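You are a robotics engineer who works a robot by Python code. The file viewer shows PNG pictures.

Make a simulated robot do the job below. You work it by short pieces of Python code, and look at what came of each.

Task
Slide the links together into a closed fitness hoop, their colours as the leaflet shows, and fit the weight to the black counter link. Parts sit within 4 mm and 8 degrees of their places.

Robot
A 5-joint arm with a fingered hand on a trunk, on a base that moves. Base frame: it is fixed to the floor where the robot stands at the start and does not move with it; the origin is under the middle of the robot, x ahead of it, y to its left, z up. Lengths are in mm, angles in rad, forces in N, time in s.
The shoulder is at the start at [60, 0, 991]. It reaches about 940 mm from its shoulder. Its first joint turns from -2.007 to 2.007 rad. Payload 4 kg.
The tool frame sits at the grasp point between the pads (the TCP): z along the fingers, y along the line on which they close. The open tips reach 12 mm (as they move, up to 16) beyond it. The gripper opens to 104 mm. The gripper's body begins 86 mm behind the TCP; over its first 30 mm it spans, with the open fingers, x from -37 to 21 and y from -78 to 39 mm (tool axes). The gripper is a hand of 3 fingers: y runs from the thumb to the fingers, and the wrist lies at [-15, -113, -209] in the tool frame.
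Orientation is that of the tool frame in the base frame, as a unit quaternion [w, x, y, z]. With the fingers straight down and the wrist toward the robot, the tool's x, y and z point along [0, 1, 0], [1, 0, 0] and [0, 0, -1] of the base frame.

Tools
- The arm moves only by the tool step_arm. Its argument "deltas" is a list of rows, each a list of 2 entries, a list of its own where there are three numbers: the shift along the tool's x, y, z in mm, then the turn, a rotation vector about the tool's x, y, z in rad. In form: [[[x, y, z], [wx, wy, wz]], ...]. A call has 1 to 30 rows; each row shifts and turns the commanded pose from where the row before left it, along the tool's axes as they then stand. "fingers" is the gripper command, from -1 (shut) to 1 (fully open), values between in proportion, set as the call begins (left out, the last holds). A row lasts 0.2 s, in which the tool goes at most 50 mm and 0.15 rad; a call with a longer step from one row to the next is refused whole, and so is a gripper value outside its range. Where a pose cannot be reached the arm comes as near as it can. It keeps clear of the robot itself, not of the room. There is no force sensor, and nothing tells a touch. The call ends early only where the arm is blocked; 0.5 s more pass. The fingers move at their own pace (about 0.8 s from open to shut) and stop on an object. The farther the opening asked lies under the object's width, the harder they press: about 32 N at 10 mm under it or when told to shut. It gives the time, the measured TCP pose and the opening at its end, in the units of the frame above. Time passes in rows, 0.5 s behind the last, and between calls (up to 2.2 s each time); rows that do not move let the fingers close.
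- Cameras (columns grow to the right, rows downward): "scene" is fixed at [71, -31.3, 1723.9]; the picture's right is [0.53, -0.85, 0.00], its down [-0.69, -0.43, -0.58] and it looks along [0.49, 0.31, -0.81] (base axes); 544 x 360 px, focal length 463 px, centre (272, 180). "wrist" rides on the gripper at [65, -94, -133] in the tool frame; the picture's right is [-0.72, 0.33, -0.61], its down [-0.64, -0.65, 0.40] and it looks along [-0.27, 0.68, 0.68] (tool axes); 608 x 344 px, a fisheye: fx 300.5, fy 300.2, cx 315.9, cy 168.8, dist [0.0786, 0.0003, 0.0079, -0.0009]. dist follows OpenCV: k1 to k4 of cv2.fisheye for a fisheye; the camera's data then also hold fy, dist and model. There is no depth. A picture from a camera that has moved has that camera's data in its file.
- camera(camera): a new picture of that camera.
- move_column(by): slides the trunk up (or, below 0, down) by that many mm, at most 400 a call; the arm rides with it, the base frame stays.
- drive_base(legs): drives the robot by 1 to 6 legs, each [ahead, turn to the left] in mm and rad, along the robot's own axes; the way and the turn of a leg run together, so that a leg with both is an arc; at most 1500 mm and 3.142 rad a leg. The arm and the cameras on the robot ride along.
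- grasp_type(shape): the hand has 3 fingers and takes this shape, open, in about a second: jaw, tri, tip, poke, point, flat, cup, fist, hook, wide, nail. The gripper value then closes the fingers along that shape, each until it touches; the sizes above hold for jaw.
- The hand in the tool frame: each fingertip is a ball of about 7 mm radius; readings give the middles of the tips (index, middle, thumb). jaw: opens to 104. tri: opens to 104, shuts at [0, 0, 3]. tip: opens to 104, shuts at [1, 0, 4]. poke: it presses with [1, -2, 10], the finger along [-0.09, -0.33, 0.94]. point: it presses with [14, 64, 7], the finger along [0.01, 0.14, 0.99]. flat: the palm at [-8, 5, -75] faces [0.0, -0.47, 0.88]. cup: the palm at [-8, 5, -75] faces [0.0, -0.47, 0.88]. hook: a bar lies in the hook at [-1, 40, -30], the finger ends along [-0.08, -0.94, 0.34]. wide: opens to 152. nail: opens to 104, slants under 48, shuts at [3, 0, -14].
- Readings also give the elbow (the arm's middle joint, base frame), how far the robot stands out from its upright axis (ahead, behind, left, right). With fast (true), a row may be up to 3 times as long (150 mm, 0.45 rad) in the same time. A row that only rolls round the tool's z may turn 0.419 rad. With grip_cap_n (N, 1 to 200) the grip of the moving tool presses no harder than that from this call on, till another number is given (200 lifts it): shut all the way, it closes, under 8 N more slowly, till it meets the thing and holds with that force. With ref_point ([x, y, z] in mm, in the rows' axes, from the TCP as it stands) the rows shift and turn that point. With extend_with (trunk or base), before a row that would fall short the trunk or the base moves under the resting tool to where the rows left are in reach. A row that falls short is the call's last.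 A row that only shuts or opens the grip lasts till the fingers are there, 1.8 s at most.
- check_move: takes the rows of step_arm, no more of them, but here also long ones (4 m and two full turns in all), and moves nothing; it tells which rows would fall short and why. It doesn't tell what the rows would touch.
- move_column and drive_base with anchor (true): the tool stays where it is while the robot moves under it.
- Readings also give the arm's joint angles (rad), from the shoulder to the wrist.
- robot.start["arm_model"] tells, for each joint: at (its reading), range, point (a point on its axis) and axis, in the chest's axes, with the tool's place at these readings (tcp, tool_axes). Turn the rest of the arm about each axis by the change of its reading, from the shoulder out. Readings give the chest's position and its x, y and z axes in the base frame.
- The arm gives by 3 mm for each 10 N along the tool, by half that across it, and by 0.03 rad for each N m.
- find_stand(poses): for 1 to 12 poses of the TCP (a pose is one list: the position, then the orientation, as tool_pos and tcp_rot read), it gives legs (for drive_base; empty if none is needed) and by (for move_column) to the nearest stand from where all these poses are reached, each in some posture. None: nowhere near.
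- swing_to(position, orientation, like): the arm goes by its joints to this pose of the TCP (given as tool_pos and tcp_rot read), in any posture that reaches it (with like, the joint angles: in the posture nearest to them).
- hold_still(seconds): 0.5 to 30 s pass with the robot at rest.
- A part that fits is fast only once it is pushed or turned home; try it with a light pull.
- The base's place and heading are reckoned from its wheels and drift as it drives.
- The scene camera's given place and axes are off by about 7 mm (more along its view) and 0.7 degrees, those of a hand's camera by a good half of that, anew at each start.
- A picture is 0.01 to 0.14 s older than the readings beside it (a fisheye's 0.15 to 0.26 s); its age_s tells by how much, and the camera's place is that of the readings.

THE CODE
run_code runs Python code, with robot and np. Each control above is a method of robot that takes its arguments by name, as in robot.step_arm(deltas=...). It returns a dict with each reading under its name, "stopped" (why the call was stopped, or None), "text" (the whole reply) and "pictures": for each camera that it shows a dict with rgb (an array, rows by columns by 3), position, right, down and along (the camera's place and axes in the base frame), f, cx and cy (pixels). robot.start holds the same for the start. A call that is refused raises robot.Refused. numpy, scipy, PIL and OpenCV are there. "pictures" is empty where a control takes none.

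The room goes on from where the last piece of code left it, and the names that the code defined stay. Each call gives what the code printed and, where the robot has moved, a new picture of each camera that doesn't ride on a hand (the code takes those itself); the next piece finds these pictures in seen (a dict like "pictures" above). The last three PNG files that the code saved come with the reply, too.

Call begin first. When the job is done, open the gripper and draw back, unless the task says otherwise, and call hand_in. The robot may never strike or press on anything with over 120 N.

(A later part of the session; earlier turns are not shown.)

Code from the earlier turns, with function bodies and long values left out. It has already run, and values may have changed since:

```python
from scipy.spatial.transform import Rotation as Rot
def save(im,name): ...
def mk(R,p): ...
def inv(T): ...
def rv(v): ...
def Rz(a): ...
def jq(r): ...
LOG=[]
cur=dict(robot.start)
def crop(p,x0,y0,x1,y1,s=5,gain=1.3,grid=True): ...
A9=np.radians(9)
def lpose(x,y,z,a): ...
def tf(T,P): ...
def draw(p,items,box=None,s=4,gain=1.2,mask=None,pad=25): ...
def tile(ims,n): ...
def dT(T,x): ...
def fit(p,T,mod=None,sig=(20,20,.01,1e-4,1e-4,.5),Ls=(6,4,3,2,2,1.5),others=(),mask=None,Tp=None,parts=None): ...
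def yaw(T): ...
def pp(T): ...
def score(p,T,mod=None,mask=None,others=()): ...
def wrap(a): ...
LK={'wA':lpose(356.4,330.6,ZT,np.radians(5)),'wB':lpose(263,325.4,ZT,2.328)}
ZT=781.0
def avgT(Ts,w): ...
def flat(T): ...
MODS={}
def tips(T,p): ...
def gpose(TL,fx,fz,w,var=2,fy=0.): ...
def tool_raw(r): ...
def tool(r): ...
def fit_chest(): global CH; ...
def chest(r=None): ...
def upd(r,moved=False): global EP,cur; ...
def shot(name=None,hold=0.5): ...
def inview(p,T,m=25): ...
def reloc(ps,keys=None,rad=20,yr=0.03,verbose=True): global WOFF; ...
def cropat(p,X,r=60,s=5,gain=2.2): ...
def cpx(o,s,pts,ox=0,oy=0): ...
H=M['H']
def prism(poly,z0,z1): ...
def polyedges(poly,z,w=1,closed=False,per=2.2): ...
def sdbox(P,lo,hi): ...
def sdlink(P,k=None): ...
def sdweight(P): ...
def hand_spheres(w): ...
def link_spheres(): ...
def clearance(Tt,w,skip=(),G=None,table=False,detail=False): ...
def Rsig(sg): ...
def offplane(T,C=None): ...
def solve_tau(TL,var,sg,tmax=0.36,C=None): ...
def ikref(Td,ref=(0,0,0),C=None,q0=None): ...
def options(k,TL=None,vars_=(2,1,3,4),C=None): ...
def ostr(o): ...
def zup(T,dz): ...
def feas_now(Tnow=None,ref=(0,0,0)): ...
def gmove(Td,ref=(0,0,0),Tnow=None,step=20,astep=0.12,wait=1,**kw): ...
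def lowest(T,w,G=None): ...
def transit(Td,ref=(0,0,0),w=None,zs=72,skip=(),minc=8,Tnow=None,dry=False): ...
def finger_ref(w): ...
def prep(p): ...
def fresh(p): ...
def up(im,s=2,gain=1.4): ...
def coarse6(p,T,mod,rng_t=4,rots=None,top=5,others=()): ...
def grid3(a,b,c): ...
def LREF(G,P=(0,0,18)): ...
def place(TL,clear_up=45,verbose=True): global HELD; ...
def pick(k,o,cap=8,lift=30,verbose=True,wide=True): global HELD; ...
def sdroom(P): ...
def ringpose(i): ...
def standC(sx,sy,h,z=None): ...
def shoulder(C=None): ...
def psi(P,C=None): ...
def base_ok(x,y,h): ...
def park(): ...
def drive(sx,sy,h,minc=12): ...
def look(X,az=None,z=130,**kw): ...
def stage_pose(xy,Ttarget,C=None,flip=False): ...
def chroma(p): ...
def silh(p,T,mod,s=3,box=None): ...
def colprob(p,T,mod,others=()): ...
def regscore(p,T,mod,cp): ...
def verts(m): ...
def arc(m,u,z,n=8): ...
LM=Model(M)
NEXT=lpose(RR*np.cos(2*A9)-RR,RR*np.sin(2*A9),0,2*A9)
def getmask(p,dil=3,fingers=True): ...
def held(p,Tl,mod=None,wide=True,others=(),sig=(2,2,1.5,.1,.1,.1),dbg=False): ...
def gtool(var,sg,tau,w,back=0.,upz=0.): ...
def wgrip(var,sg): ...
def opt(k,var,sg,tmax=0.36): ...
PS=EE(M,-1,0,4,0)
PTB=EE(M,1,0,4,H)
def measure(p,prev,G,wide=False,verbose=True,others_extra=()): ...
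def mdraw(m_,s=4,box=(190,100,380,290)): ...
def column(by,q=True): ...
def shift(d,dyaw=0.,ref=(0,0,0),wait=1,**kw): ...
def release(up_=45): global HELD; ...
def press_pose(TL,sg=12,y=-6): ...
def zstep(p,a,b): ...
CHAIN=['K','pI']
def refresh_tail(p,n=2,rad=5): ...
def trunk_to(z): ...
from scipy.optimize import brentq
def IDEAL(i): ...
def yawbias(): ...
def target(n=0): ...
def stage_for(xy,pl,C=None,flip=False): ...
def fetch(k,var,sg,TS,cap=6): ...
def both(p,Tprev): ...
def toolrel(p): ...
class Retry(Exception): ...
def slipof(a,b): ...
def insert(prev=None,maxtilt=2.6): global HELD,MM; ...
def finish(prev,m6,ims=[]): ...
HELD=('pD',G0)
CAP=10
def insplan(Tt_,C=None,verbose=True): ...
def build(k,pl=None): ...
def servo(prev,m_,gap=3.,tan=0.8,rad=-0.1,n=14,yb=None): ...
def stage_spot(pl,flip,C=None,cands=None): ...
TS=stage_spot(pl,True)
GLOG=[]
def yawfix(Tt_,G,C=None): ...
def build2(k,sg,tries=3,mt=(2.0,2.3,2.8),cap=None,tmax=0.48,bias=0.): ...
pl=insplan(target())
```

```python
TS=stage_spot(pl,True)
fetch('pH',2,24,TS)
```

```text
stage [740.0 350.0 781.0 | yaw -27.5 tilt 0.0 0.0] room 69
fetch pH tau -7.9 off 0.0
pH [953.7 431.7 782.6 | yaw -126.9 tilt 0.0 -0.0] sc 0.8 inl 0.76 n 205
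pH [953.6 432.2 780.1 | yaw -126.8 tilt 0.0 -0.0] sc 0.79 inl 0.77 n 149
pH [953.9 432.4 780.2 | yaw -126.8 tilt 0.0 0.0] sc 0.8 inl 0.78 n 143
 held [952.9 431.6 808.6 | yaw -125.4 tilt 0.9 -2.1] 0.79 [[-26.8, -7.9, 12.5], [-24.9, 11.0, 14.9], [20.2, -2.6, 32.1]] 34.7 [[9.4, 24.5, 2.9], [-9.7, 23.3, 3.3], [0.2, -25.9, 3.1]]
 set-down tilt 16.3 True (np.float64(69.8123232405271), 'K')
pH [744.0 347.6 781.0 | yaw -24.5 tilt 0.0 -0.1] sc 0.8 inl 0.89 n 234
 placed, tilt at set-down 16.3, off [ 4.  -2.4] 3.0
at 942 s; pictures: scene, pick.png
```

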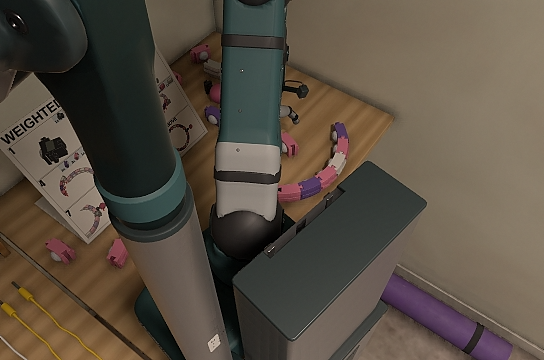

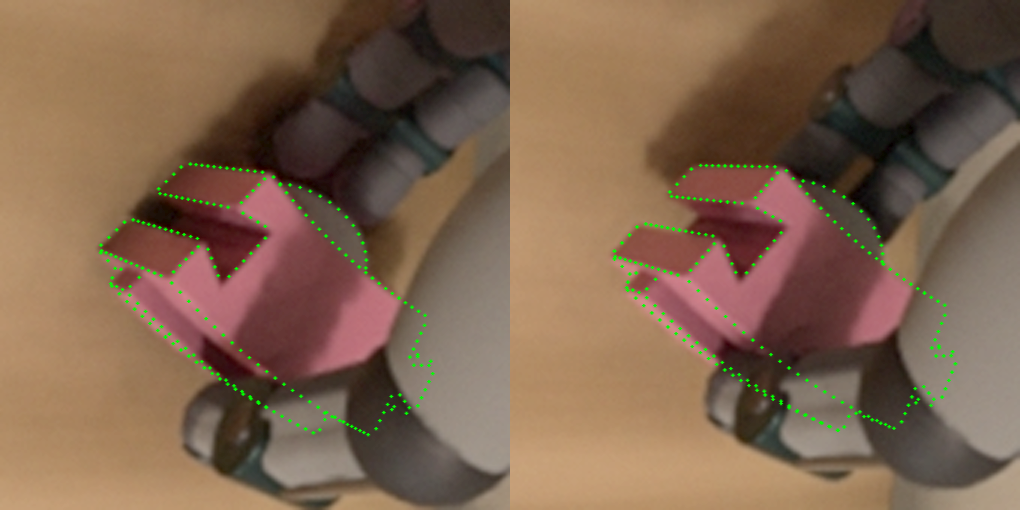

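```python
build2('pH',28,bias=np.radians(3),tries=3)
```

```text
build pH staged yaw -24.5 tau 11.6 off 0.0
pH [744.6 348.0 781.5 | yaw -24.8 tilt 0.1 -0.1] sc 0.79 inl 0.73 n 190
pH [744.3 347.4 781.3 | yaw -24.7 tilt 0.0 -0.0] sc 0.79 inl 0.73 n 154
pH [744.7 347.6 781.0 | yaw -24.7 tilt 0.0 -0.1] sc 0.8 inl 0.7 n 149
 held [745.8 349.1 810.5 | yaw -22.2 tilt 2.3 -3.9] 0.9 [[-27.1, -10.4, 17.1], [-26.0, 6.7, 13.5], [19.8, 2.2, 35.7]] 36.2 [[9.1, 25.5, 3.6], [-8.4, 24.8, 3.1], [-0.2, -25.7, 3.0]]
  yawfix 1.1
 insert tilt 0.4 True q [ 1.09  0.95  1.29  1.23 -2.27] clear 39 room
  slot-tab: rad 1.07 tan 0.99 up 9.27 | tilt -1.8 -1.1 yaw 0.0 | prev [845.9 247.3 781.1 | yaw -49.7 tilt -0.1 -0.2] 0.75 | held 0.86 1.00 | w 36.3
  slot-tab: rad -0.51 tan -0.47 up 6.92 | tilt -0.1 -1.6 yaw -0.4 | prev [846.4 247.3 780.8 | yaw -49.5 tilt -0.0 -0.1] 0.76 | held 0.89 1.00 | w 36.3
  slot-tab: rad -0.13 tan 0.60 up 2.33 | tilt 0.0 -1.6 yaw 0.4 | prev [845.4 247.3 781.2 | yaw -50.1 tilt -0.0 -0.1] 0.73 | held 0.88 1.00 | w 36.3
  slot-tab: rad 0.09 tan -0.15 up 3.10 | tilt -2.0 -1.9 yaw -1.4 | prev [845.8 247.4 781.1 | yaw -49.7 tilt -0.0 -0.2] 0.73 | held 0.87 1.00 | w 36.0
  slot-tab: rad 0.21 tan 0.73 up 3.36 | tilt -2.9 -3.0 yaw -0.8 | prev [845.7 247.6 781.3 | yaw -49.9 tilt -0.0 -0.1] 0.72 | held 0.85 0.99 | w 36.0
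restage tilt seen want -33.4 cmd -36.4
pH [746.8 349.5 781.2 | yaw -36.9 tilt 0.0 -0.1] sc 0.79 inl 0.83 n 167
 placed, tilt at set-down 9.3, off [2.8 1.9] -0.5
build pH staged yaw -36.9 tau 19.3 off 0.0
pH [746.5 349.0 780.9 | yaw -36.9 tilt 0.0 -0.1] sc 0.8 inl 0.85 n 128
pH [746.4 349.1 780.4 | yaw -36.9 tilt 0.0 -0.1] sc 0.83 inl 0.87 n 114
pH [745.9 349.0 780.3 | yaw -36.7 tilt 0.0 -0.0] sc 0.83 inl 0.87 n 106
 held [748.7 347.1 810.9 | yaw -35.7 tilt -0.2 -6.5] 0.88 [[-26.3, -10.3, 19.8], [-26.2, 6.9, 13.1], [18.5, 6.2, 34.1]] 35.1 [[9.4, 24.3, 3.6], [-9.0, 24.1, 4.4], [-0.7, -24.5, 2.5]]
  yawfix -3.7
 insert tilt 1.8 True q [ 1.09  1.04  1.16  1.37 -2.31] clear 19 room
  slot-tab: rad -0.18 tan 0.47 up 9.07 | tilt 1.0 0.4 yaw -0.5 | prev [845.4 247.2 781.0 | yaw -50.2 tilt -0.0 -0.1] 0.77 | held 0.89 1.00 | w 35.4
  slot-tab: rad -1.09 tan 0.43 up 3.30 | tilt 1.1 0.3 yaw -0.6 | prev [845.4 247.2 780.9 | yaw -50.3 tilt 0.0 -0.1] 0.77 | held 0.90 1.00 | w 35.4
  slot-tab: rad 0.17 tan -0.17 up 3.60 | tilt 1.4 0.3 yaw -1.2 | prev [846.5 247.8 780.6 | yaw -49.6 tilt -0.0 -0.0] 0.78 | held 0.90 1.00 | w 35.4
  slot-tab: rad 0.51 tan 1.22 up 3.44 | tilt 1.2 0.8 yaw 0.3 | prev [845.8 246.9 780.8 | yaw -50.1 tilt -0.0 -0.1] 0.79 | held 0.90 1.00 | w 35.4
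  slot-tab: rad -0.59 tan 0.95 up 3.92 | tilt 1.3 0.7 yaw 0.4 | prev [845.5 247.1 780.9 | yaw -50.3 tilt -0.0 -0.1] 0.77 | held 0.90 1.00 | w 35.4
  slot-tab: rad 0.49 tan 0.15 up 3.59 | tilt 1.1 0.9 yaw 0.0 | prev [845.9 247.0 780.8 | yaw -49.8 tilt -0.0 -0.1] 0.79 | held 0.90 1.00 | w 35.4
  slot-tab: rad -0.11 tan 1.76 up 3.37 | tilt 0.9 0.9 yaw 0.4 | prev [845.5 247.3 781.0 | yaw -50.2 tilt -0.0 -0.1] 0.79 | held 0.90 1.00 | w 35.4
  slot-tab: rad -0.16 tan 0.78 up 3.37 | tilt 0.8 0.6 yaw 0.7 | prev [845.3 247.2 780.9 | yaw -50.4 tilt -0.0 -0.1] 0.78 | held 0.90 1.00 | w 35.4
  slot-tab: rad 1.07 tan 1.59 up -1.45 | tilt 1.5 0.1 yaw 3.6 | prev [845.8 247.3 780.9 | yaw -50.8 tilt 0.0 -0.1] 0.81 | held 0.92 0.99 | w 35.2
   slip 1.7 rot 0.9
Traceback (most recent call last):
  File "code93", line 1, in <module>
    build2('pH',28,bias=np.radians(3),tries=3)
    ~~~~~~^^^^^^^^^^^^^^^^^^^^^^^^^^^^^^^^^^^^
  File "code90", line 15, in build2
    try: return insert(maxtilt=mt[min(t,len(mt)-1)])
                ~~~~~~^^^^^^^^^^^^^^^^^^^^^^^^^^^^^^
  File "code78", line 31, in insert
    if sl>lim or rot>lim+1.3 or m4['ih']['sc']<0.6 or m4['d'][2]>to+1.8: raise Exception('not entering at %.0f'%to)
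                                                                         ^^^^^^^^^^^^^^^^^^^^^^^^^^^^^^^^^^^^^^^^^^
Exception: not entering at -2
at 987 s; pictures: scene, pick.png, ins.png
```

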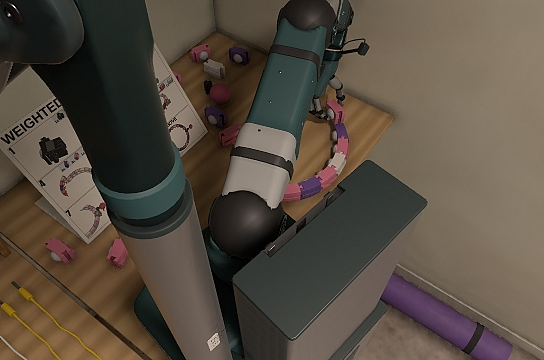

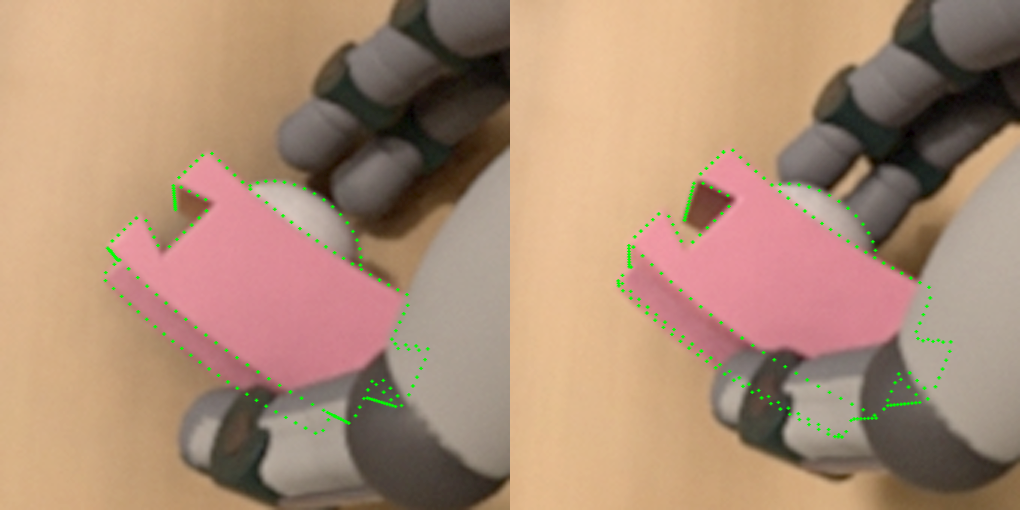

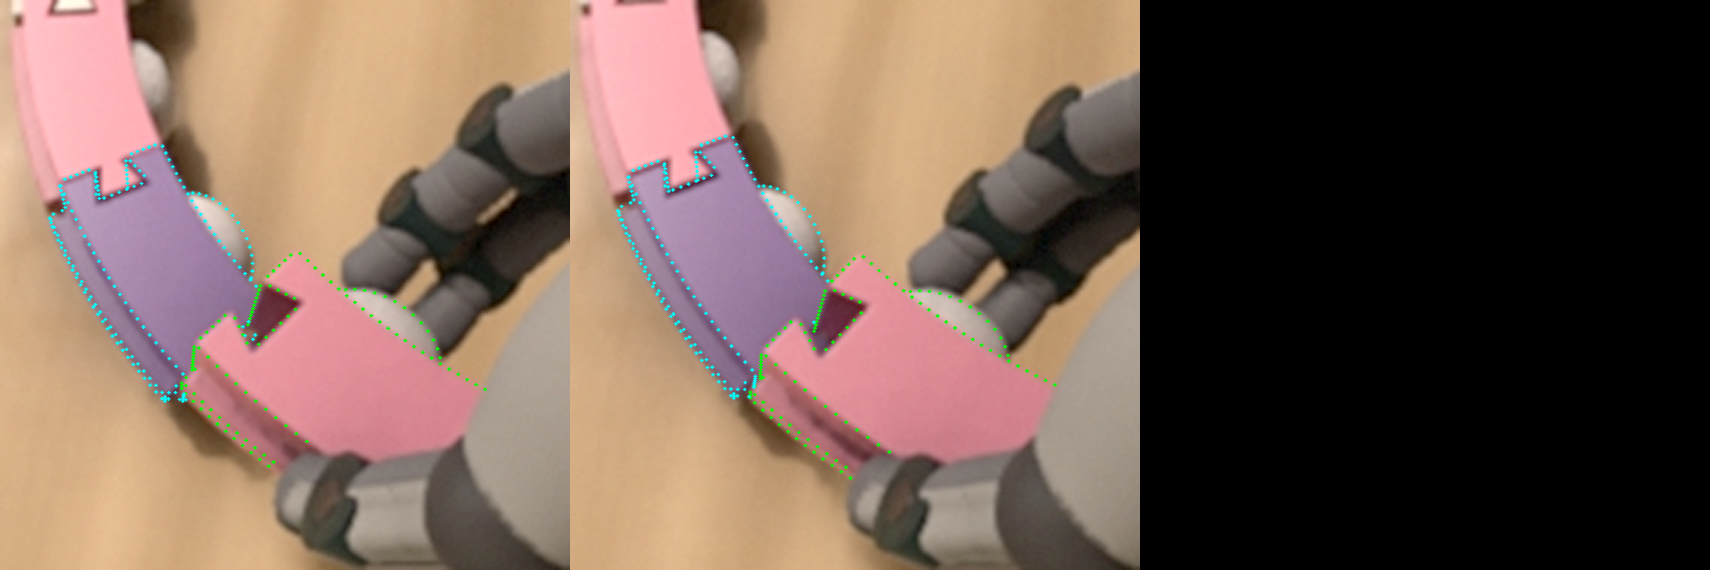

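```python
print([np.round(jq(e),3).tolist() for e in LOG[-5:]])
p=shot(); m_=measure(p,'vB',MM['G'])
save(tile([crop(p['rgb'],(230,130,350,250),7) if False else mdraw(m_,5)],1),'ins.png')
```

```text
[[1.089, 1.056, 1.148, 1.37, -2.337], [1.089, 1.054, 1.154, 1.367, -2.337], [1.089, 1.054, 1.154, 1.367, -2.337], [1.089, 1.054, 1.154, 1.367, -2.337], [1.089, 1.056, 1.154, 1.367, -2.337]]
  slot-tab: rad 0.16 tan 0.90 up -1.41 | tilt 1.2 0.3 yaw 1.5 | prev [845.7 247.3 780.9 | yaw -50.7 tilt 0.0 -0.1] 0.81 | held 0.90 1.00 | w 35.2
at 988 s; pictures: scene, ins.png
```

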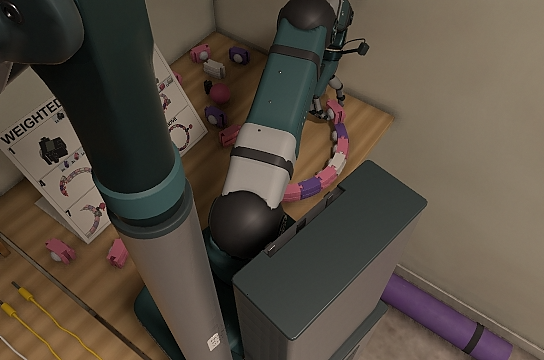

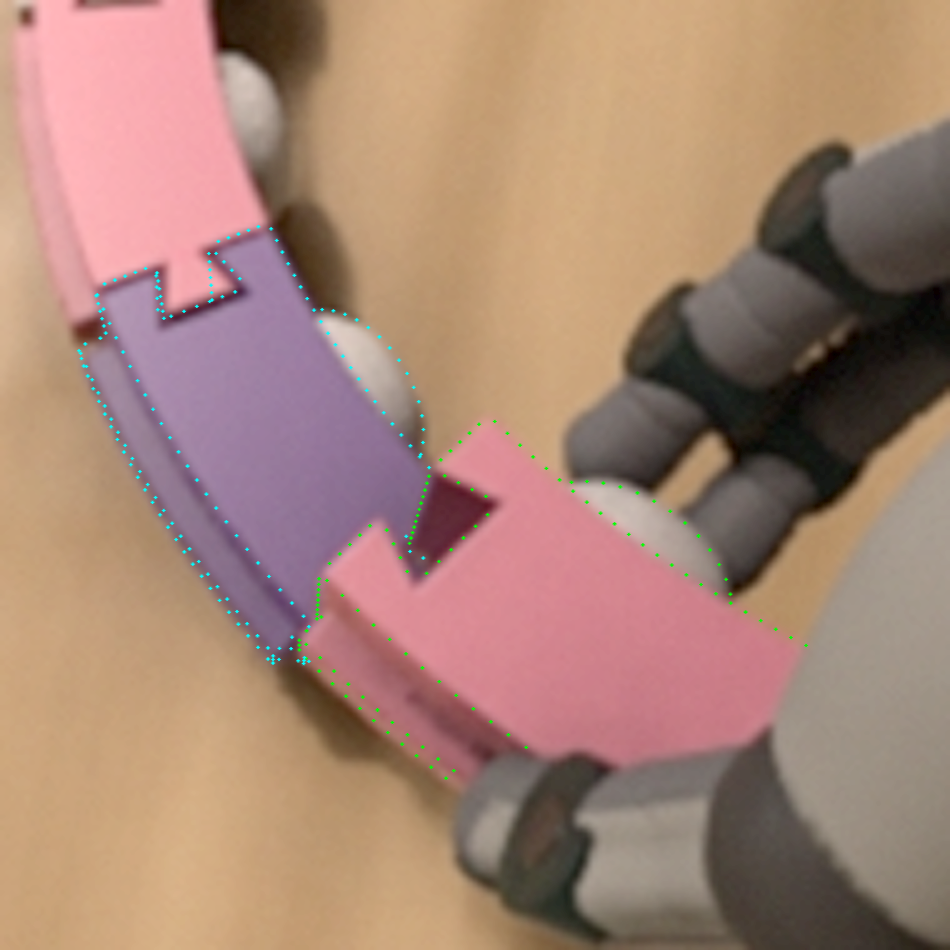

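```python
m3=dict(G=HELD[1]); print(slipof(m3,m_))
column(-3.5); p=shot(); m4=measure(p,'vB',m_['G']); print(slipof(m3,m4)); save(tile([mdraw(m_,4),mdraw(m4,4)],2),'ins.png')
```

```text
(np.float64(0.587218706173236), np.float64(0.5626254542441922))
  slot-tab: rad 0.23 tan 0.74 up -2.26 | tilt -2.8 -2.2 yaw -0.8 | prev [845.5 246.6 780.5 | yaw -51.0 tilt 0.0 -0.1] 0.79 | held 0.88 0.99 | w 33.9
(np.float64(2.805783422093298), np.float64(4.526052553397935))
at 989 s; pictures: scene, ins.png
```

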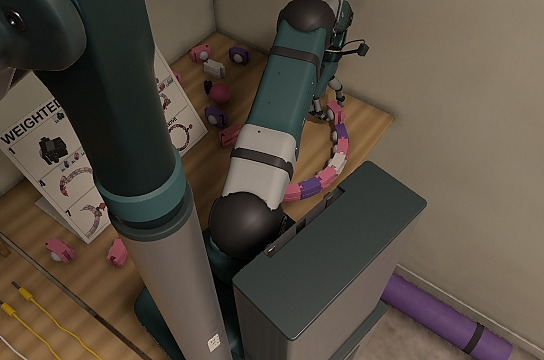

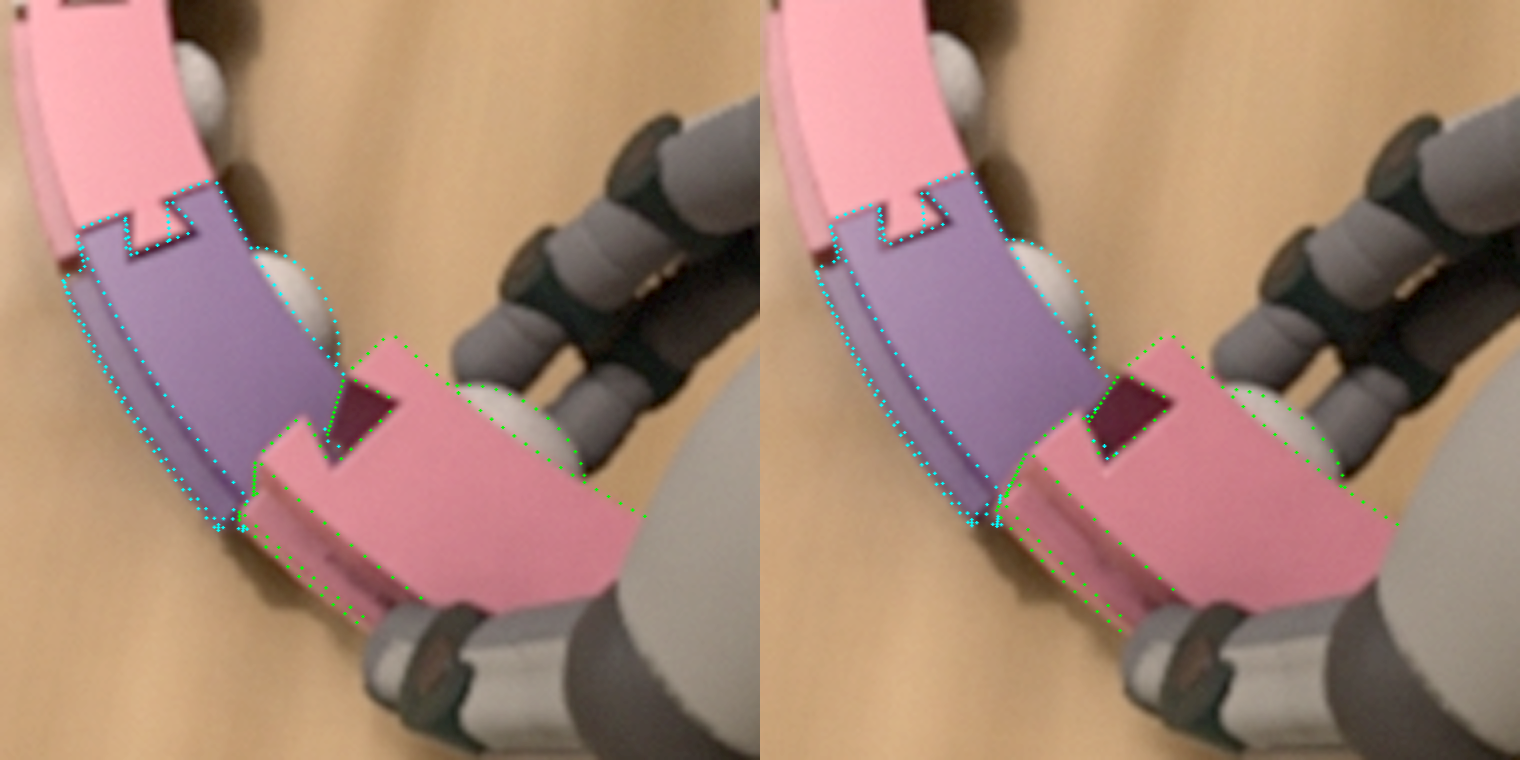

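```python
column(8); p=shot(); m5=measure(p,'vB',m4['G']); m5b=measure(p,'vB',m3['G'],wide=True); print(slipof(m3,m5)); save(tile([mdraw(m5,4),crop(p,190,100,380,290,4,1.5,False)],2),'ins.png')
```

```text
slot-tab: rad 0.58 tan 0.65 up 4.98 | tilt -1.7 -2.5 yaw 0.4 | prev [845.0 246.7 780.7 | yaw -51.1 tilt -0.0 -0.1] 0.79 | held 0.90 0.99 | w 34.5
  slot-tab: rad 0.18 tan 0.99 up 4.28 | tilt -1.3 -2.3 yaw 0.2 | prev [844.9 246.6 780.6 | yaw -51.1 tilt 0.0 -0.1] 0.77 | held 0.90 1.00 | w 34.5
(np.float64(2.9426654872092053), np.float64(3.9181661083030104))
at 991 s; pictures: scene, ins.png
```

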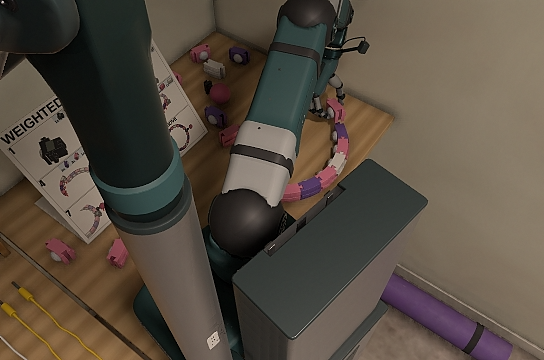

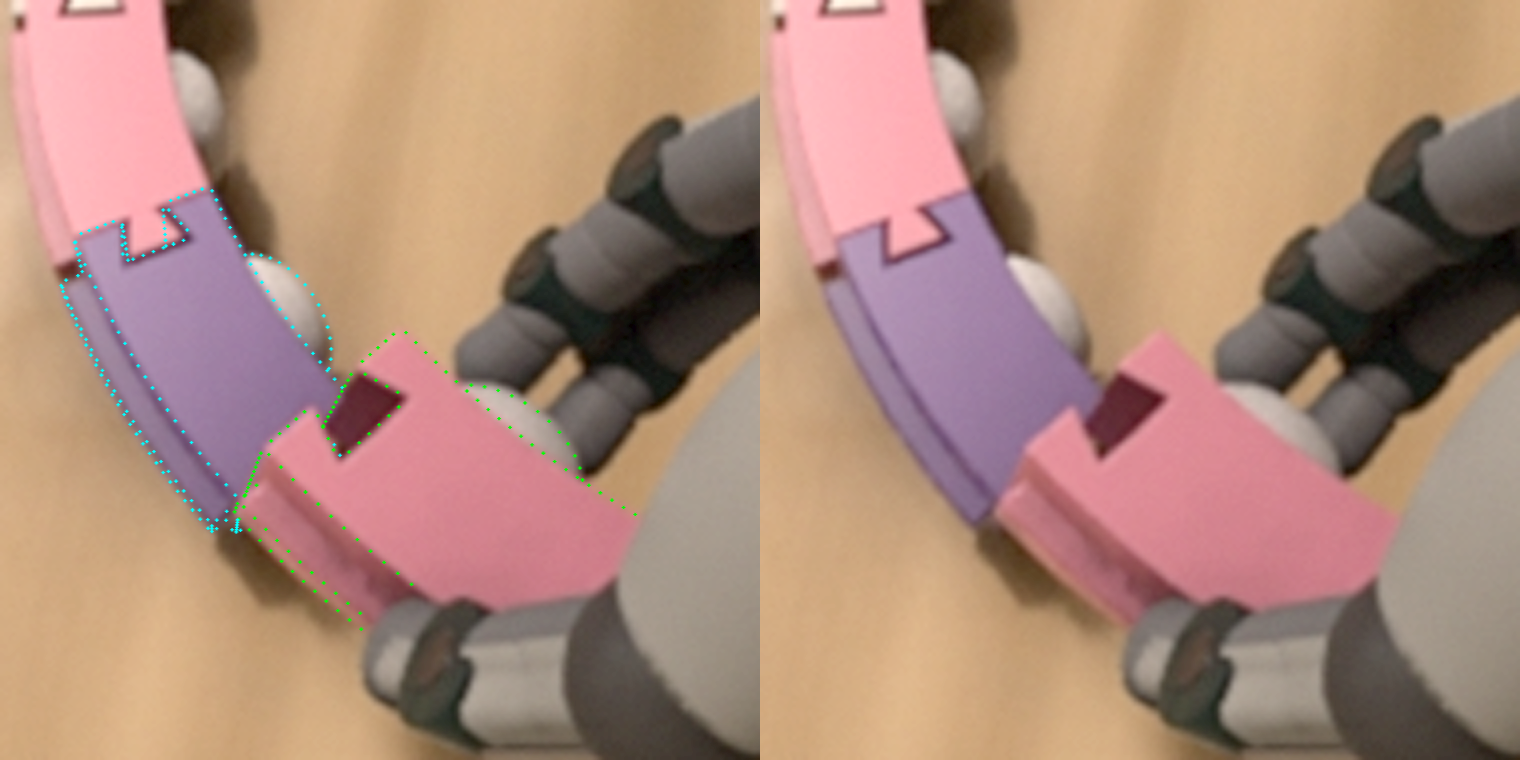

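```python
print({k:(round(float(v),2) if np.isscalar(v) else v) for k,v in LM.m.items()} if hasattr(LM,'m') else vars(LM).keys())
```

```text
{'R': 165.49, 't': 26.23, 'H': 37.59, 'g': 0.21, 'rp': 4.72, 'r0': 13.73, 'r1': 23.58, 'w': 12.78, 'l': 7.54, 'ht': 4.67, 'w2': 10.83, 'l2': 7.19, 'dt': 0.0, 'n': 7.19, 'n2': 5.14, 'sn': 7.91, 'sw': 13.37, 'sl': 8.27, 'dc': -1.51, 'da': 9.23, 'db': 14.76, 'dh': 14.21, 'dz': 18.79, 'ri': 1.77}
at 991 s; pictures: none, as the robot has not moved
```

```python
v=m5['Rj'].T@(tf(m5['Th'],PS)[0]-p['position']); print(v, v/abs(v[2]))
# spread of the held-link fit from perturbed starts
rs=np.random.RandomState(0); out=[]
for i in range(10):
    T=dT(m5['Th'],np.r_[rs.randn(3)*0.5,rs.randn(3)*0.02]); m2=getmask(p,3,False)
    Tf,inf=fit(p,T,LM,sig=(3,3,3,.1,.1,.1),Ls=(3,2,1.5,1.5,1.5),mask=m2,others=[(m5['Tp'],LM)])
    d=m5['Rj'].T@(tf(Tf,PS)[0]-tf(m5['Tp'],PTB)[0]); r=np.degrees(Rot.from_matrix(m5['Tn'][:3,:3].T@Tf[:3,:3]).as_rotvec())
    print(d.round(2),r.round(1),inf['inl'],inf['rms'],round(score(p,Tf,LM,m2,[(m5['Tp'],LM)]),3),inf['sd'].round(3))
```

```text
[ -39.315  -19.325 -195.909] [-0.201 -0.099 -1.   ]
[-0.42  0.46  7.95] [-1.5  3.8  0.5] 0.45 0.35 0.612 [0.476 0.439 1.015 0.013 0.013 0.011]
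[1.05 1.14 5.57] [-1.1 -3.1  0.4] 0.83 0.3 0.904 [0.447 0.32  0.716 0.01  0.011 0.006]
[1.04 1.15 5.55] [-1.1 -3.1  0.4] 0.83 0.3 0.906 [0.45  0.321 0.717 0.01  0.011 0.006]
[1.   1.13 5.39] [-1.1 -3.1  0.4] 0.83 0.31 0.906 [0.452 0.323 0.722 0.01  0.011 0.006]
[-0.42  0.53  7.71] [-1.4  3.7  0.4] 0.47 0.37 0.603 [0.478 0.432 1.026 0.012 0.013 0.011]
[1.   1.1  5.38] [-1.2 -3.1  0.4] 0.82 0.3 0.906 [0.451 0.322 0.722 0.01  0.011 0.006]
[1.02 1.16 5.45] [-1.1 -3.1  0.4] 0.83 0.3 0.904 [0.451 0.323 0.719 0.01  0.011 0.006]
[-1.53  0.05  2.97] [-1.8 -0.1  0. ] 0.77 0.32 0.879 [0.504 0.347 0.838 0.01  0.011 0.006]
[1.04 1.13 5.52] [-1.1 -3.1  0.4] 0.83 0.3 0.903 [0.449 0.321 0.718 0.01  0.011 0.006]
[1.03 1.13 5.53] [-1.1 -3.1  0.4] 0.82 0.29 0.907 [0.45  0.322 0.719 0.01  0.011 0.006]
at 991 s; pictures: none, as the robot has not moved
```

```python
def rel(Tp,Th):
    Tn=lpose(*Tp[:3,3],yaw(Tp))@NEXT; Rj=Rz(yaw(Tp)+A9)
    return Rj.T@(tf(Th,PS)[0]-tf(Tp,PTB)[0]),np.degrees(Rot.from_matrix(Tn[:3,:3].T@Th[:3,:3]).as_rotvec())
def aboutTop(T,r,dz=0,cam=None):
    P=tf(T,[0,-10,H])[0]; R=T[:3,:3]@rv(np.radians(r))@T[:3,:3].T; u=(P-cam)/np.linalg.norm(P-cam)
    return mk(R@T[:3,:3],P+R@(T[:3,3]-P)-u*dz)
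def multi(m,show=True,mod=None):
    p=m['p']; m2=getmask(p,3,False); out=[]; mod=mod or LM; oth=[(m['Tp'],m['pm'])]
    for rx in (-2,0,2):
        for ry in (-4,-2,0,2):
            T=aboutTop(m['Th'],[rx,ry,0],0,p['position'])
            Tf,inf=fit(p,T,mod,sig=(4,4,4,.1,.1,.1),Ls=(2,1.5,1.5,1.5),mask=m2,others=oth); sc=score(p,Tf,mod,m2,oth)
            d,r=rel(m['Tp'],Tf)
            if not any(np.abs(d-o[2]).max()<0.25 and np.abs(r-o[3]).max()<.3 for o in out): out.append((sc,Tf,d,r,inf))
    out.sort(key=lambda o:-o[0])
    if show:
        for o in out[:4]: print('   %.3f'%o[0],o[2].round(2),o[3].round(1),o[4]['inl'],o[4]['rms'])
    return out
for n,m in (('MM',MM),('m_',m_),('m4',m4),('m5',m5)): print(n); multi(m)
```

```text
MM
   0.918 [ 1.25  1.84 -0.89] [ 1.7 -0.   3.3] 0.81 0.33
   0.913 [ 1.13  1.46 -0.88] [1.2 0.3 3.6] 0.82 0.34
   0.913 [ 1.25  1.28 -0.72] [0.9 0.2 3.7] 0.81 0.33
   0.843 [5.21 2.63 2.29] [ 1.4 -4.9  3.8] 0.68 0.29
m_
   0.909 [ 0.93  1.01 -0.92] [ 1.1 -0.7  1.6] 0.75 0.32
   0.909 [ 0.63  1.09 -1.21] [ 1.4 -0.4  1.5] 0.78 0.35
   0.902 [ 0.65  1.4  -1.27] [ 1.9 -0.5  1.4] 0.78 0.33
   0.897 [-0.69  0.84 -2.43] [1.5 1.1 1.2] 0.74 0.27
m4
   0.901 [ 1.06  0.16 -0.37] [-4.1 -2.7 -0.6] 0.86 0.33
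   0.864 [-2.09 -0.83 -4.08] [-4.4  0.8 -0.7] 0.8 0.31
m5
   0.907 [1.1  1.15 5.57] [-1.1 -3.2  0.4] 0.84 0.32
at 991 s; pictures: none, as the robot has not moved
```

```python
_measure=measure
def refine(p,Th,oth,mod=None,rxs=(-1.5,0,1.5),rys=(-3.5,-1.75,0,1.75,3.5)):
    mod=mod or LM; m2=getmask(p,3,False); out=[]
    for rx in rxs:
        for ry in rys:
            T=aboutTop(Th,[rx,ry,0],0,p['position'])
            Tf,inf=fit(p,T,mod,sig=(4,4,4,.1,.1,.1),Ls=(2,1.5,1.5,1.5),mask=m2,others=oth); out.append((score(p,Tf,mod,m2,oth),Tf,inf))
    sc=np.array([o[0] for o in out]); w=np.exp((sc-sc.max())/0.006); Tb=out[sc.argmax()][1]
    w=w*np.array([np.linalg.norm(tf(o[1],PS)-tf(Tb,PS))<2.5 for o in out])
    return avgT([o[1] for o in out],list(w/w.sum())),float(sc.max())
def measure(p,prev,G,wide=False,verbose=True):
    m=_measure(p,prev,G,wide,False); Th,sc=refine(p,m['Th'],[(m['Tp'],m['pm'])]); d0=m['d']
    m['Th']=Th; m['d'],m['r']=rel(m['Tp'],Th); m['G']=inv(p['Tt'])@Th; m['ih']['sc']=round(sc,2)
    if verbose: print('  slot-tab: rad %.2f tan %.2f up %.2f | tilt %.1f %.1f yaw %.1f | prev %.1f %.1f %.1f %.2f | held %.2f | w %.1f | old %s'%(*m['d'],*m['r'],*m['Tp'][:2,3],np.degrees(yaw(m['Tp'])),m['ip']['sc'],sc,cur['grip_width'],d0.round(1)))
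    return m
ILOG=[]
def insert(prev=None,maxtilt=2.6,aims=((-0.25,0.9),(-0.8,1.0),(0.3,1.0),(-0.25,1.6))):
    global HELD,MM
    prev=prev or CHAIN[-1]; k,G=HELD; ims=[]
    def note(m_): ims.append(mdraw(m_,3)); save(tile(ims[-6:],3),'ins.png')
    Tt_=zup(LK[prev]@NEXT,H+9); ref=tf(G,PS)[0]; F,q,e,ok=ikref(Tt_@inv(G),ref); c=clearance(zup(F,-H-9),cur['grip_width']+18,(k,prev),detail=True); print(' insert tilt %.1f'%e,ok,'q',q.round(2),'clear %.0f %s'%c)
    if not ok or c[0]<0: raise Exception('pose not good')
    if e>maxtilt+1: raise Retry('tilt')
    transit(Tt_@inv(G),ref,skip=(prev,)); p=shot(); m_=measure(p,prev,G)
    for rad,tan in aims:
        LK[prev]=flat(m_['Tp']); G=m_['G']; HELD=(k,G)
        if m_['ip']['sc']<0.55 or m_['ih']['sc']<0.6: note(m_); raise Exception('poor fit')
        ref=tf(G,PS)[0]; e=ikref(zup(m_['Tn'],H+7)@inv(G),ref)[2]
        if e>maxtilt: column(6); raise Retry('tilt %.1f'%e)
        if np.hypot(*m_['r'][:2])>e+0.7:
            gmove(zup(m_['Tn'],H+7)@inv(G),ref,p['Tt']); p=shot(); m_=measure(p,prev,G); HELD=(k,m_['G'])
        m3=servo(prev,m_,rad=rad,tan=tan); note(m3); HELD=(k,m3['G']); MM=m3
        if np.hypot(*m3['r'][:2])>maxtilt+1.0: column(10); raise Retry('tilt seen')
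        m_=m3; z=m3['d'][2]; miss=False
        for to,lim in ((-3,1.9),(-6,1.9),(-11,2.2),(-21,2.8)):
            column(to-z); z=to; p=shot(); m4=measure(p,prev,m_['G']); sl,rot=slipof(m3,m4); note(m4); print('   slip %.1f rot %.1f'%(sl,rot)); MM=m4; m_=m4
            if m4['ih']['sc']<0.6: raise Exception('poor fit going down')
            if m4['d'][2]>to+lim or rot>lim+1.8:
                if to<-7: raise Exception('stuck at %.0f'%to)
                miss=True; break
        ILOG.append(dict(k=k,m3=m3,miss=miss))
        if not miss: break
        print('  missed; lift'); column(7-z); p=shot(); m_=measure(p,prev,m_['G']); note(m_)
    else: column(6); raise Retry('missed')
    column(-(H+m_['d'][2])-1.0); p=shot(); m6=measure(p,prev,m_['G']); note(m6); MM=m6
    if m6['d'][2]>-H+2.5 or m6['ih']['sc']<0.6: raise Exception('not home')
    finish(prev,m6,ims[-5:])
import time; t0=time.time(); m=measure(p,'vB',m5['G']); print(time.time()-t0)
HELD=('pH',m['G']); dy=yawfix(zup(target(),H),HELD[1]); print(np.degrees(dy))
column(8); place(lpose(746,349,ZT,np.radians(-35)))
build2('pH',28,bias=np.radians(1.5),tries=3)
```

```text
slot-tab: rad 1.04 tan 1.11 up 5.48 | tilt -1.1 -3.1 yaw 0.4 | prev 845.0 246.7 -51.1 0.79 | held 0.91 | w 34.5 | old [0.7 0.6 5.2]
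0.5373678207397461
5.602291068455628
pH [746.5 347.4 780.6 | yaw -26.0 tilt 0.0 -0.1] sc 0.85 inl 0.87 n 142
 placed, tilt at set-down 10.3, off [ 0.5 -1.6] 9.0
build pH staged yaw -26.0 tau 12.2 off 0.0
pH [745.7 347.3 781.1 | yaw -26.0 tilt 0.0 -0.1] sc 0.83 inl 0.8 n 164
pH [746.2 347.1 781.3 | yaw -26.0 tilt 0.0 -0.0] sc 0.81 inl 0.71 n 156
pH [747.1 347.4 780.5 | yaw -26.0 tilt 0.0 -0.0] sc 0.79 inl 0.73 n 146
 held [747.5 348.9 810.2 | yaw -24.6 tilt 2.4 -3.6] 0.9 [[-25.9, -9.9, 17.8], [-27.0, 5.2, 13.7], [19.0, 3.9, 37.3]] 37.2 [[8.4, 24.2, 3.9], [-7.2, 25.4, 3.4], [-0.4, -25.8, 1.7]]
  yawfix -1.3
 insert tilt 0.5 True q [ 1.09  0.98  1.28  1.22 -2.29] clear 37 room
  slot-tab: rad 2.22 tan -0.09 up 8.35 | tilt -0.1 -1.5 yaw 1.3 | prev 845.5 246.9 -50.8 0.76 | held 0.88 | w 35.0 | old [ 1.9 -0.2  8.3]
  slot-tab: rad -0.79 tan 0.50 up 2.99 | tilt -1.1 -1.6 yaw 1.3 | prev 845.3 247.0 -50.6 0.75 | held 0.90 | w 35.0 | old [-1.   0.8  2.7]
  slot-tab: rad -0.30 tan 0.89 up 2.90 | tilt -1.2 -1.8 yaw 1.5 | prev 845.1 247.5 -50.7 0.72 | held 0.89 | w 35.0 | old [-0.6  1.4  2.9]
  slot-tab: rad -0.30 tan 1.97 up -3.22 | tilt 0.2 -1.8 yaw 1.3 | prev 845.6 246.7 -50.7 0.72 | held 0.90 | w 35.0 | old [-0.3  1.5 -3.2]
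   slip 0.9 rot 1.4
  slot-tab: rad -0.42 tan 1.74 up -6.58 | tilt 0.1 -1.8 yaw 1.4 | prev 845.8 246.9 -50.8 0.74 | held 0.91 | w 34.8 | old [-0.6  1.7 -6.8]
   slip 0.9 rot 1.4
  slot-tab: rad 0.03 tan 1.02 up -11.20 | tilt 0.2 -2.1 yaw 0.2 | prev 845.2 246.8 -50.2 0.76 | held 0.92 | w 34.5 | old [ -0.2   1.4 -11.5]
   slip 0.6 rot 1.4
  slot-tab: rad 0.36 tan 0.62 up -20.78 | tilt 0.2 -2.2 yaw -0.3 | prev 846.3 247.9 -49.4 0.78 | held 0.92 | w 34.5 | old [  0.2   0.5 -21.1]
   slip 0.7 rot 1.5
  slot-tab: rad 0.92 tan 0.23 up -37.72 | tilt 0.6 -2.0 yaw 0.4 | prev 846.6 248.0 -49.7 0.83 | held 0.92 | w 34.5 | old [  0.7   0.3 -38.4]
 joint vB-pH [0.3 -0.4 0.0 | yaw 0.2 tilt 0.0 0.0] z 0.5 | vs ideal [-0.0 -0.1 0.0 | yaw 0.9 tilt 0.0 0.0]
at 1024 s; pictures: scene, pick.png, ins.png
```

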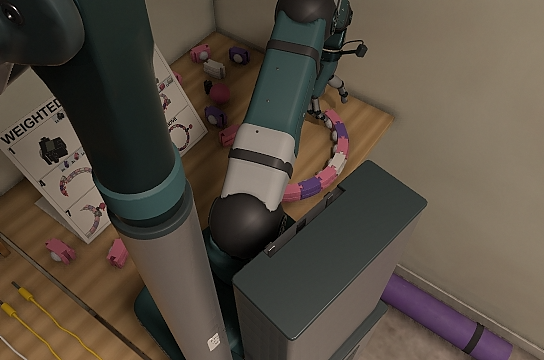

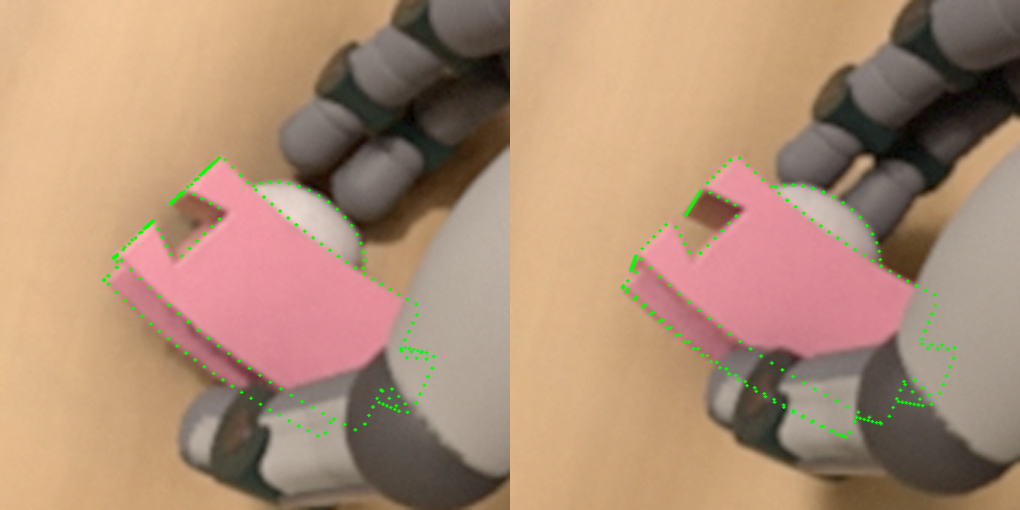

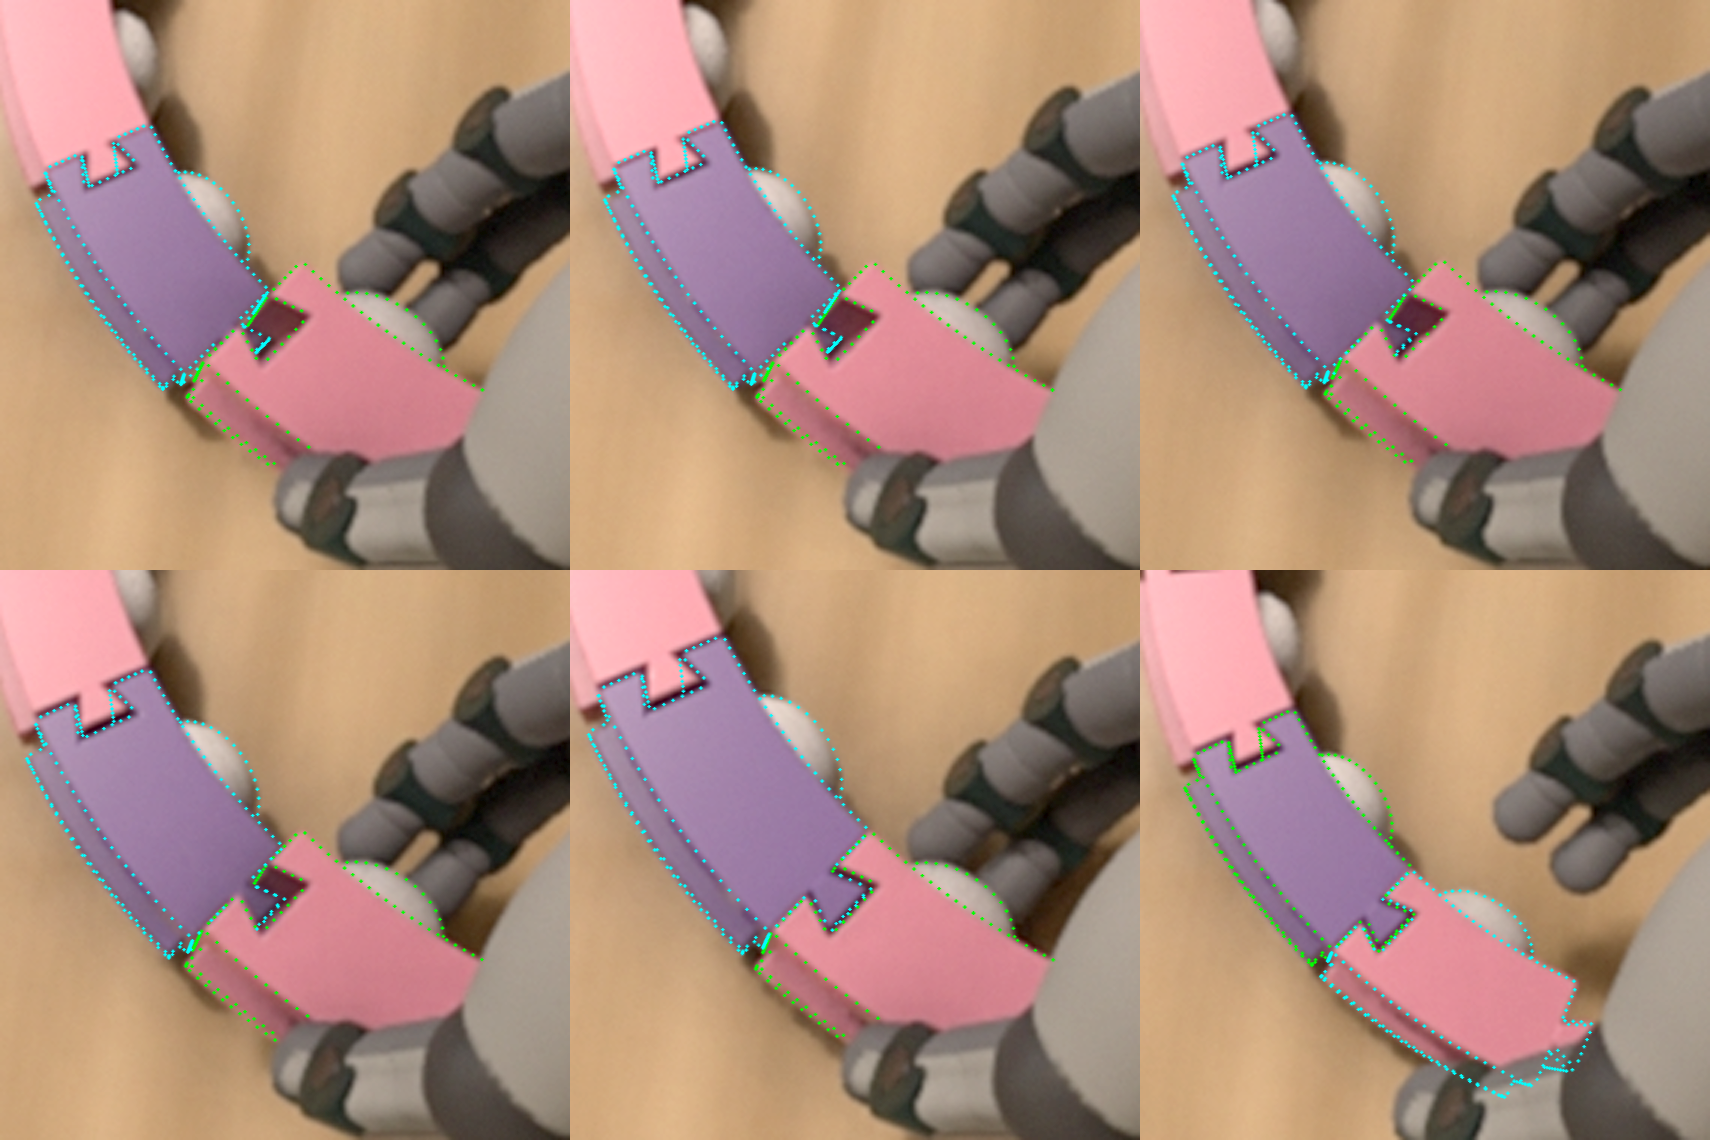

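```python
for st in [(495,190,75),(470,225,86),(530,215,86),(420,230,86)]:
    C=standC(*st); print(st,'room %.0f'%base_ok(C[0,3],C[1,3],yaw(C)))
    for k in ['pG','pJ','pF','wC','vE']:
        print('  ',k,[ostr(o) for o in options(k,C=C) if o['c']>-3])
    for n in range(6):
        print('  #',len(CHAIN)+n,end=' '); insplan(target(n),C)
```

```text
(495, 190, 75) room 29
   pG ['V3 s16 t-6 e0.1 c29(room) ro-0.3', 'V3 s8 t-9 e0.2 c33(room) ro-0.3']
   pJ ['V1 s24 t21 e2.2 c23(room) ro1.1', 'V1 s27 t19 e0.1 c26(room) ro1.1']
   pF ['V1 s15 t-5 e0.0 c-2(room) ro-0.2']
   wC ['V2 s24 t13 e0.0 c-2(vE) ro0.8', 'V2 s15 t21 e1.7 c2(vE) ro0.8', 'V1 s27 t13 e0.0 c4(W) ro-2.2', 'V3 s16 t-19 e0.3 c9(pF) ro-0.8']
   vE ['V1 s15 t15 e0.1 c8(room) ro0.6']
  # 8 plan sg 26 tau 11.6 off 0.0 e 0.0 True True [ 0.87  0.8   1.81  0.86 -2.45] clear 41 room
  # 9 plan sg 26 tau 6.9 off 0.0 e 0.0 True True [ 0.79  0.8   1.79  0.83 -2.69] clear 57 room
  # 10 plan sg 26 tau 3.1 off 0.0 e 0.0 True True [ 0.7   0.8   1.78  0.82 -2.92] clear 46 pG
  # 11 plan sg 26 tau -0.2 off 0.0 e 9.3 True True [0.63 0.79 1.8  0.81 2.95] clear 46 pG
  # 12 plan sg 26 tau -3.6 off 0.0 e 0.0 True True [0.53 0.77 1.82 0.8  2.89] clear 45 W
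  # 13 plan sg 26 tau -7.6 off 0.0 e 0.0 True True [0.44 0.76 1.87 0.8  2.65] clear 14 W
(470, 225, 86) room 24
   pG ['V2 s27 t21 e0.9 c12(room) ro1.2', 'V3 s16 t-8 e0.1 c29(room) ro-0.4', 'V3 s8 t-12 e0.2 c35(room) ro-0.4']
   pJ ['V1 s24 t21 e0.6 c16(room) ro1.1', 'V1 s27 t16 e0.1 c25(room) ro1.0']
   pF ['V1 s15 t-6 e0.0 c-3(room) ro-0.3']
   wC ['V2 s24 t11 e0.0 c-2(vE) ro0.7', 'V2 s15 t20 e0.0 c3(vE) ro0.8', 'V1 s24 t15 e0.1 c5(room) ro-2.3', 'V1 s27 t11 e0.0 c3(W) ro-2.3', 'V3 s16 t-21 e1.2 c9(pF) ro-0.9']
   vE ['V2 s27 t7 e0.0 c-2(wC) ro-2.5', 'V1 s15 t13 e0.0 c8(room) ro0.6']
  # 8 plan sg 26 tau 9.3 off 0.0 e 0.0 True True [ 1.17  0.8   1.79  0.85 -2.56] clear 43 room
  # 9 plan sg 26 tau 5.1 off 0.0 e 0.0 True True [ 1.08  0.8   1.78  0.83 -2.8 ] clear 56 room
  # 10 plan sg 26 tau 1.6 off 0.0 e 4.2 True True [ 0.99  0.8   1.77  0.82 -2.95] clear 47 pG
  # 11 plan sg 26 tau -1.7 off 0.0 e 3.8 True True [0.91 0.79 1.8  0.81 2.95] clear 45 pG
  # 12 plan sg 26 tau -5.3 off 0.0 e 0.0 True True [0.82 0.77 1.83 0.8  2.78] clear 46 W
  # 13 plan sg 26 tau -9.7 off 0.0 e 0.0 True True [0.74 0.75 1.88 0.81 2.54] clear 14 W
(530, 215, 86) room 10
   pG ['V3 s16 t-6 e0.1 c29(room) ro-0.3', 'V3 s8 t-9 e0.2 c33(room) ro-0.3']
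   pJ ['V1 s27 t20 e0.1 c27(room) ro1.1']
   pF ['V1 s15 t-4 e0.0 c-2(room) ro-0.2']
   wC ['V2 s24 t13 e0.0 c-2(vE) ro0.8', 'V2 s15 t21 e2.3 c2(vE) ro0.9', 'V1 s27 t13 e0.0 c4(W) ro-2.2', 'V3 s16 t-18 e0.3 c9(pF) ro-0.8', 'V4 s16 t-21 e0.3 c17(pF) ro2.3']
   vE ['V2 s24 t11 e0.0 c-1(wC) ro-2.4', 'V2 s27 t9 e0.0 c-2(wC) ro-2.4', 'V1 s15 t16 e0.1 c8(room) ro0.6']
  # 8 plan sg 26 tau 11.1 off 0.0 e 0.0 True True [ 1.09  0.73  1.98  0.76 -2.47] clear 41 room
  # 9 plan sg 26 tau 6.6 off 0.0 e 0.0 True True [ 0.99  0.72  1.96  0.74 -2.7 ] clear 57 room
  # 10 plan sg 26 tau 3.1 off 0.0 e 0.0 True True [ 0.9   0.72  1.95  0.73 -2.93] clear 46 pG
  # 11 plan sg 26 tau -0.1 off 0.0 e 9.7 True True [0.81 0.71 1.96 0.72 2.95] clear 46 pG
  # 12 plan sg 26 tau -3.3 off 0.0 e 0.0 True True [0.7  0.7  1.99 0.71 2.91] clear 45 W
  # 13 plan sg 26 tau -7.0 off 0.0 e 0.0 True True [0.61 0.69 2.03 0.71 2.68] clear 14 W
(420, 230, 86) room 22
   pG ['V2 s27 t20 e0.0 c13(room) ro1.1', 'V3 s16 t-9 e0.1 c30(room) ro-0.4', 'V3 s8 t-13 e0.2 c35(vE) ro-0.5']
   pJ ['V1 s24 t19 e0.1 c13(room) ro1.0', 'V1 s27 t14 e0.0 c21(room) ro1.0']
   pF ['V1 s15 t-7 e0.0 c-3(room) ro-0.3']
   wC ['V2 s24 t10 e0.0 c-2(vE) ro0.7', 'V2 s15 t18 e0.0 c2(vE) ro0.7']
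   vE ['V1 s15 t12 e0.0 c8(room) ro0.5']
  # 8 plan sg 26 tau 8.4 off 0.0 e 0.0 True True [ 1.22  0.88  1.61  0.94 -2.61] clear 43 room
  # 9 plan sg 26 tau 4.3 off 0.0 e 0.0 True True [ 1.14  0.88  1.59  0.93 -2.85] clear 56 room
  # 10 plan sg 26 tau 0.7 off 0.0 e 7.6 True True [ 1.05  0.89  1.58  0.92 -2.95] clear 48 pG
  # 11 plan sg 26 tau -2.8 off 0.0 e 0.0 True True [0.98 0.86 1.63 0.91 2.95] clear 45 pG
  # 12 plan sg 26 tau -6.7 off 0.0 e 0.0 True True [0.9  0.84 1.67 0.9  2.7 ] clear 46 W
  # 13 plan sg 26 tau -11.8 off 0.0 e 0.0 True True [0.83 0.82 1.72 0.92 2.44] clear 14 W
at 1024 s; pictures: none, as the robot has not moved
```

```python
drive(495,190,75)
p1=look((800,300)); p2=look((830,520),z=140)
reloc([p1,p2])
save(tile([draw(q,[(LK[k],MODS.get(k,LM)) for k in LK if inview(q,LK[k])],(0,0,608,344),2,1.4) for q in (p1,p2)],1),'v.png')
```

```text
legs [[-160.0, 0.0], [0.0, -1.36], [138.41, 0.0], [0.0, 1.33], [160.0, 0.0]] room 29
shoulder [ 495.  195. 1110.] heading 75.7
   pC [-0.7  6.1  0.1] 0.7 0.74
   pD [-1.6  4.8  0.8] 0.7 0.7
   vB [-1.9  5.8  0.3] -1.2 0.7
   pE [-4.1  4.9 -0.5] 0.3 0.65
   vD [-2.4  4.5 -0.7] 0.2 0.63
   pH [-2.1  6.9  0.3] 1.2 0.74
   pI [-1.9  4.   0.5] 0.3 0.68
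   wD [-1.4  6.7 -0.4] 0.2 0.7
   K [-2.9  3.7 -0.8] 1.0 0.62
   pE [-4.2  4.2 -0.9] 0.4 0.71
   vC [-5.   4.8 -1.5] 0.4 0.85
reloc n=11 shift [ 2.6 -5.1] rot -0.55 res 0.4
at 1044 s; pictures: scene, v.png
```

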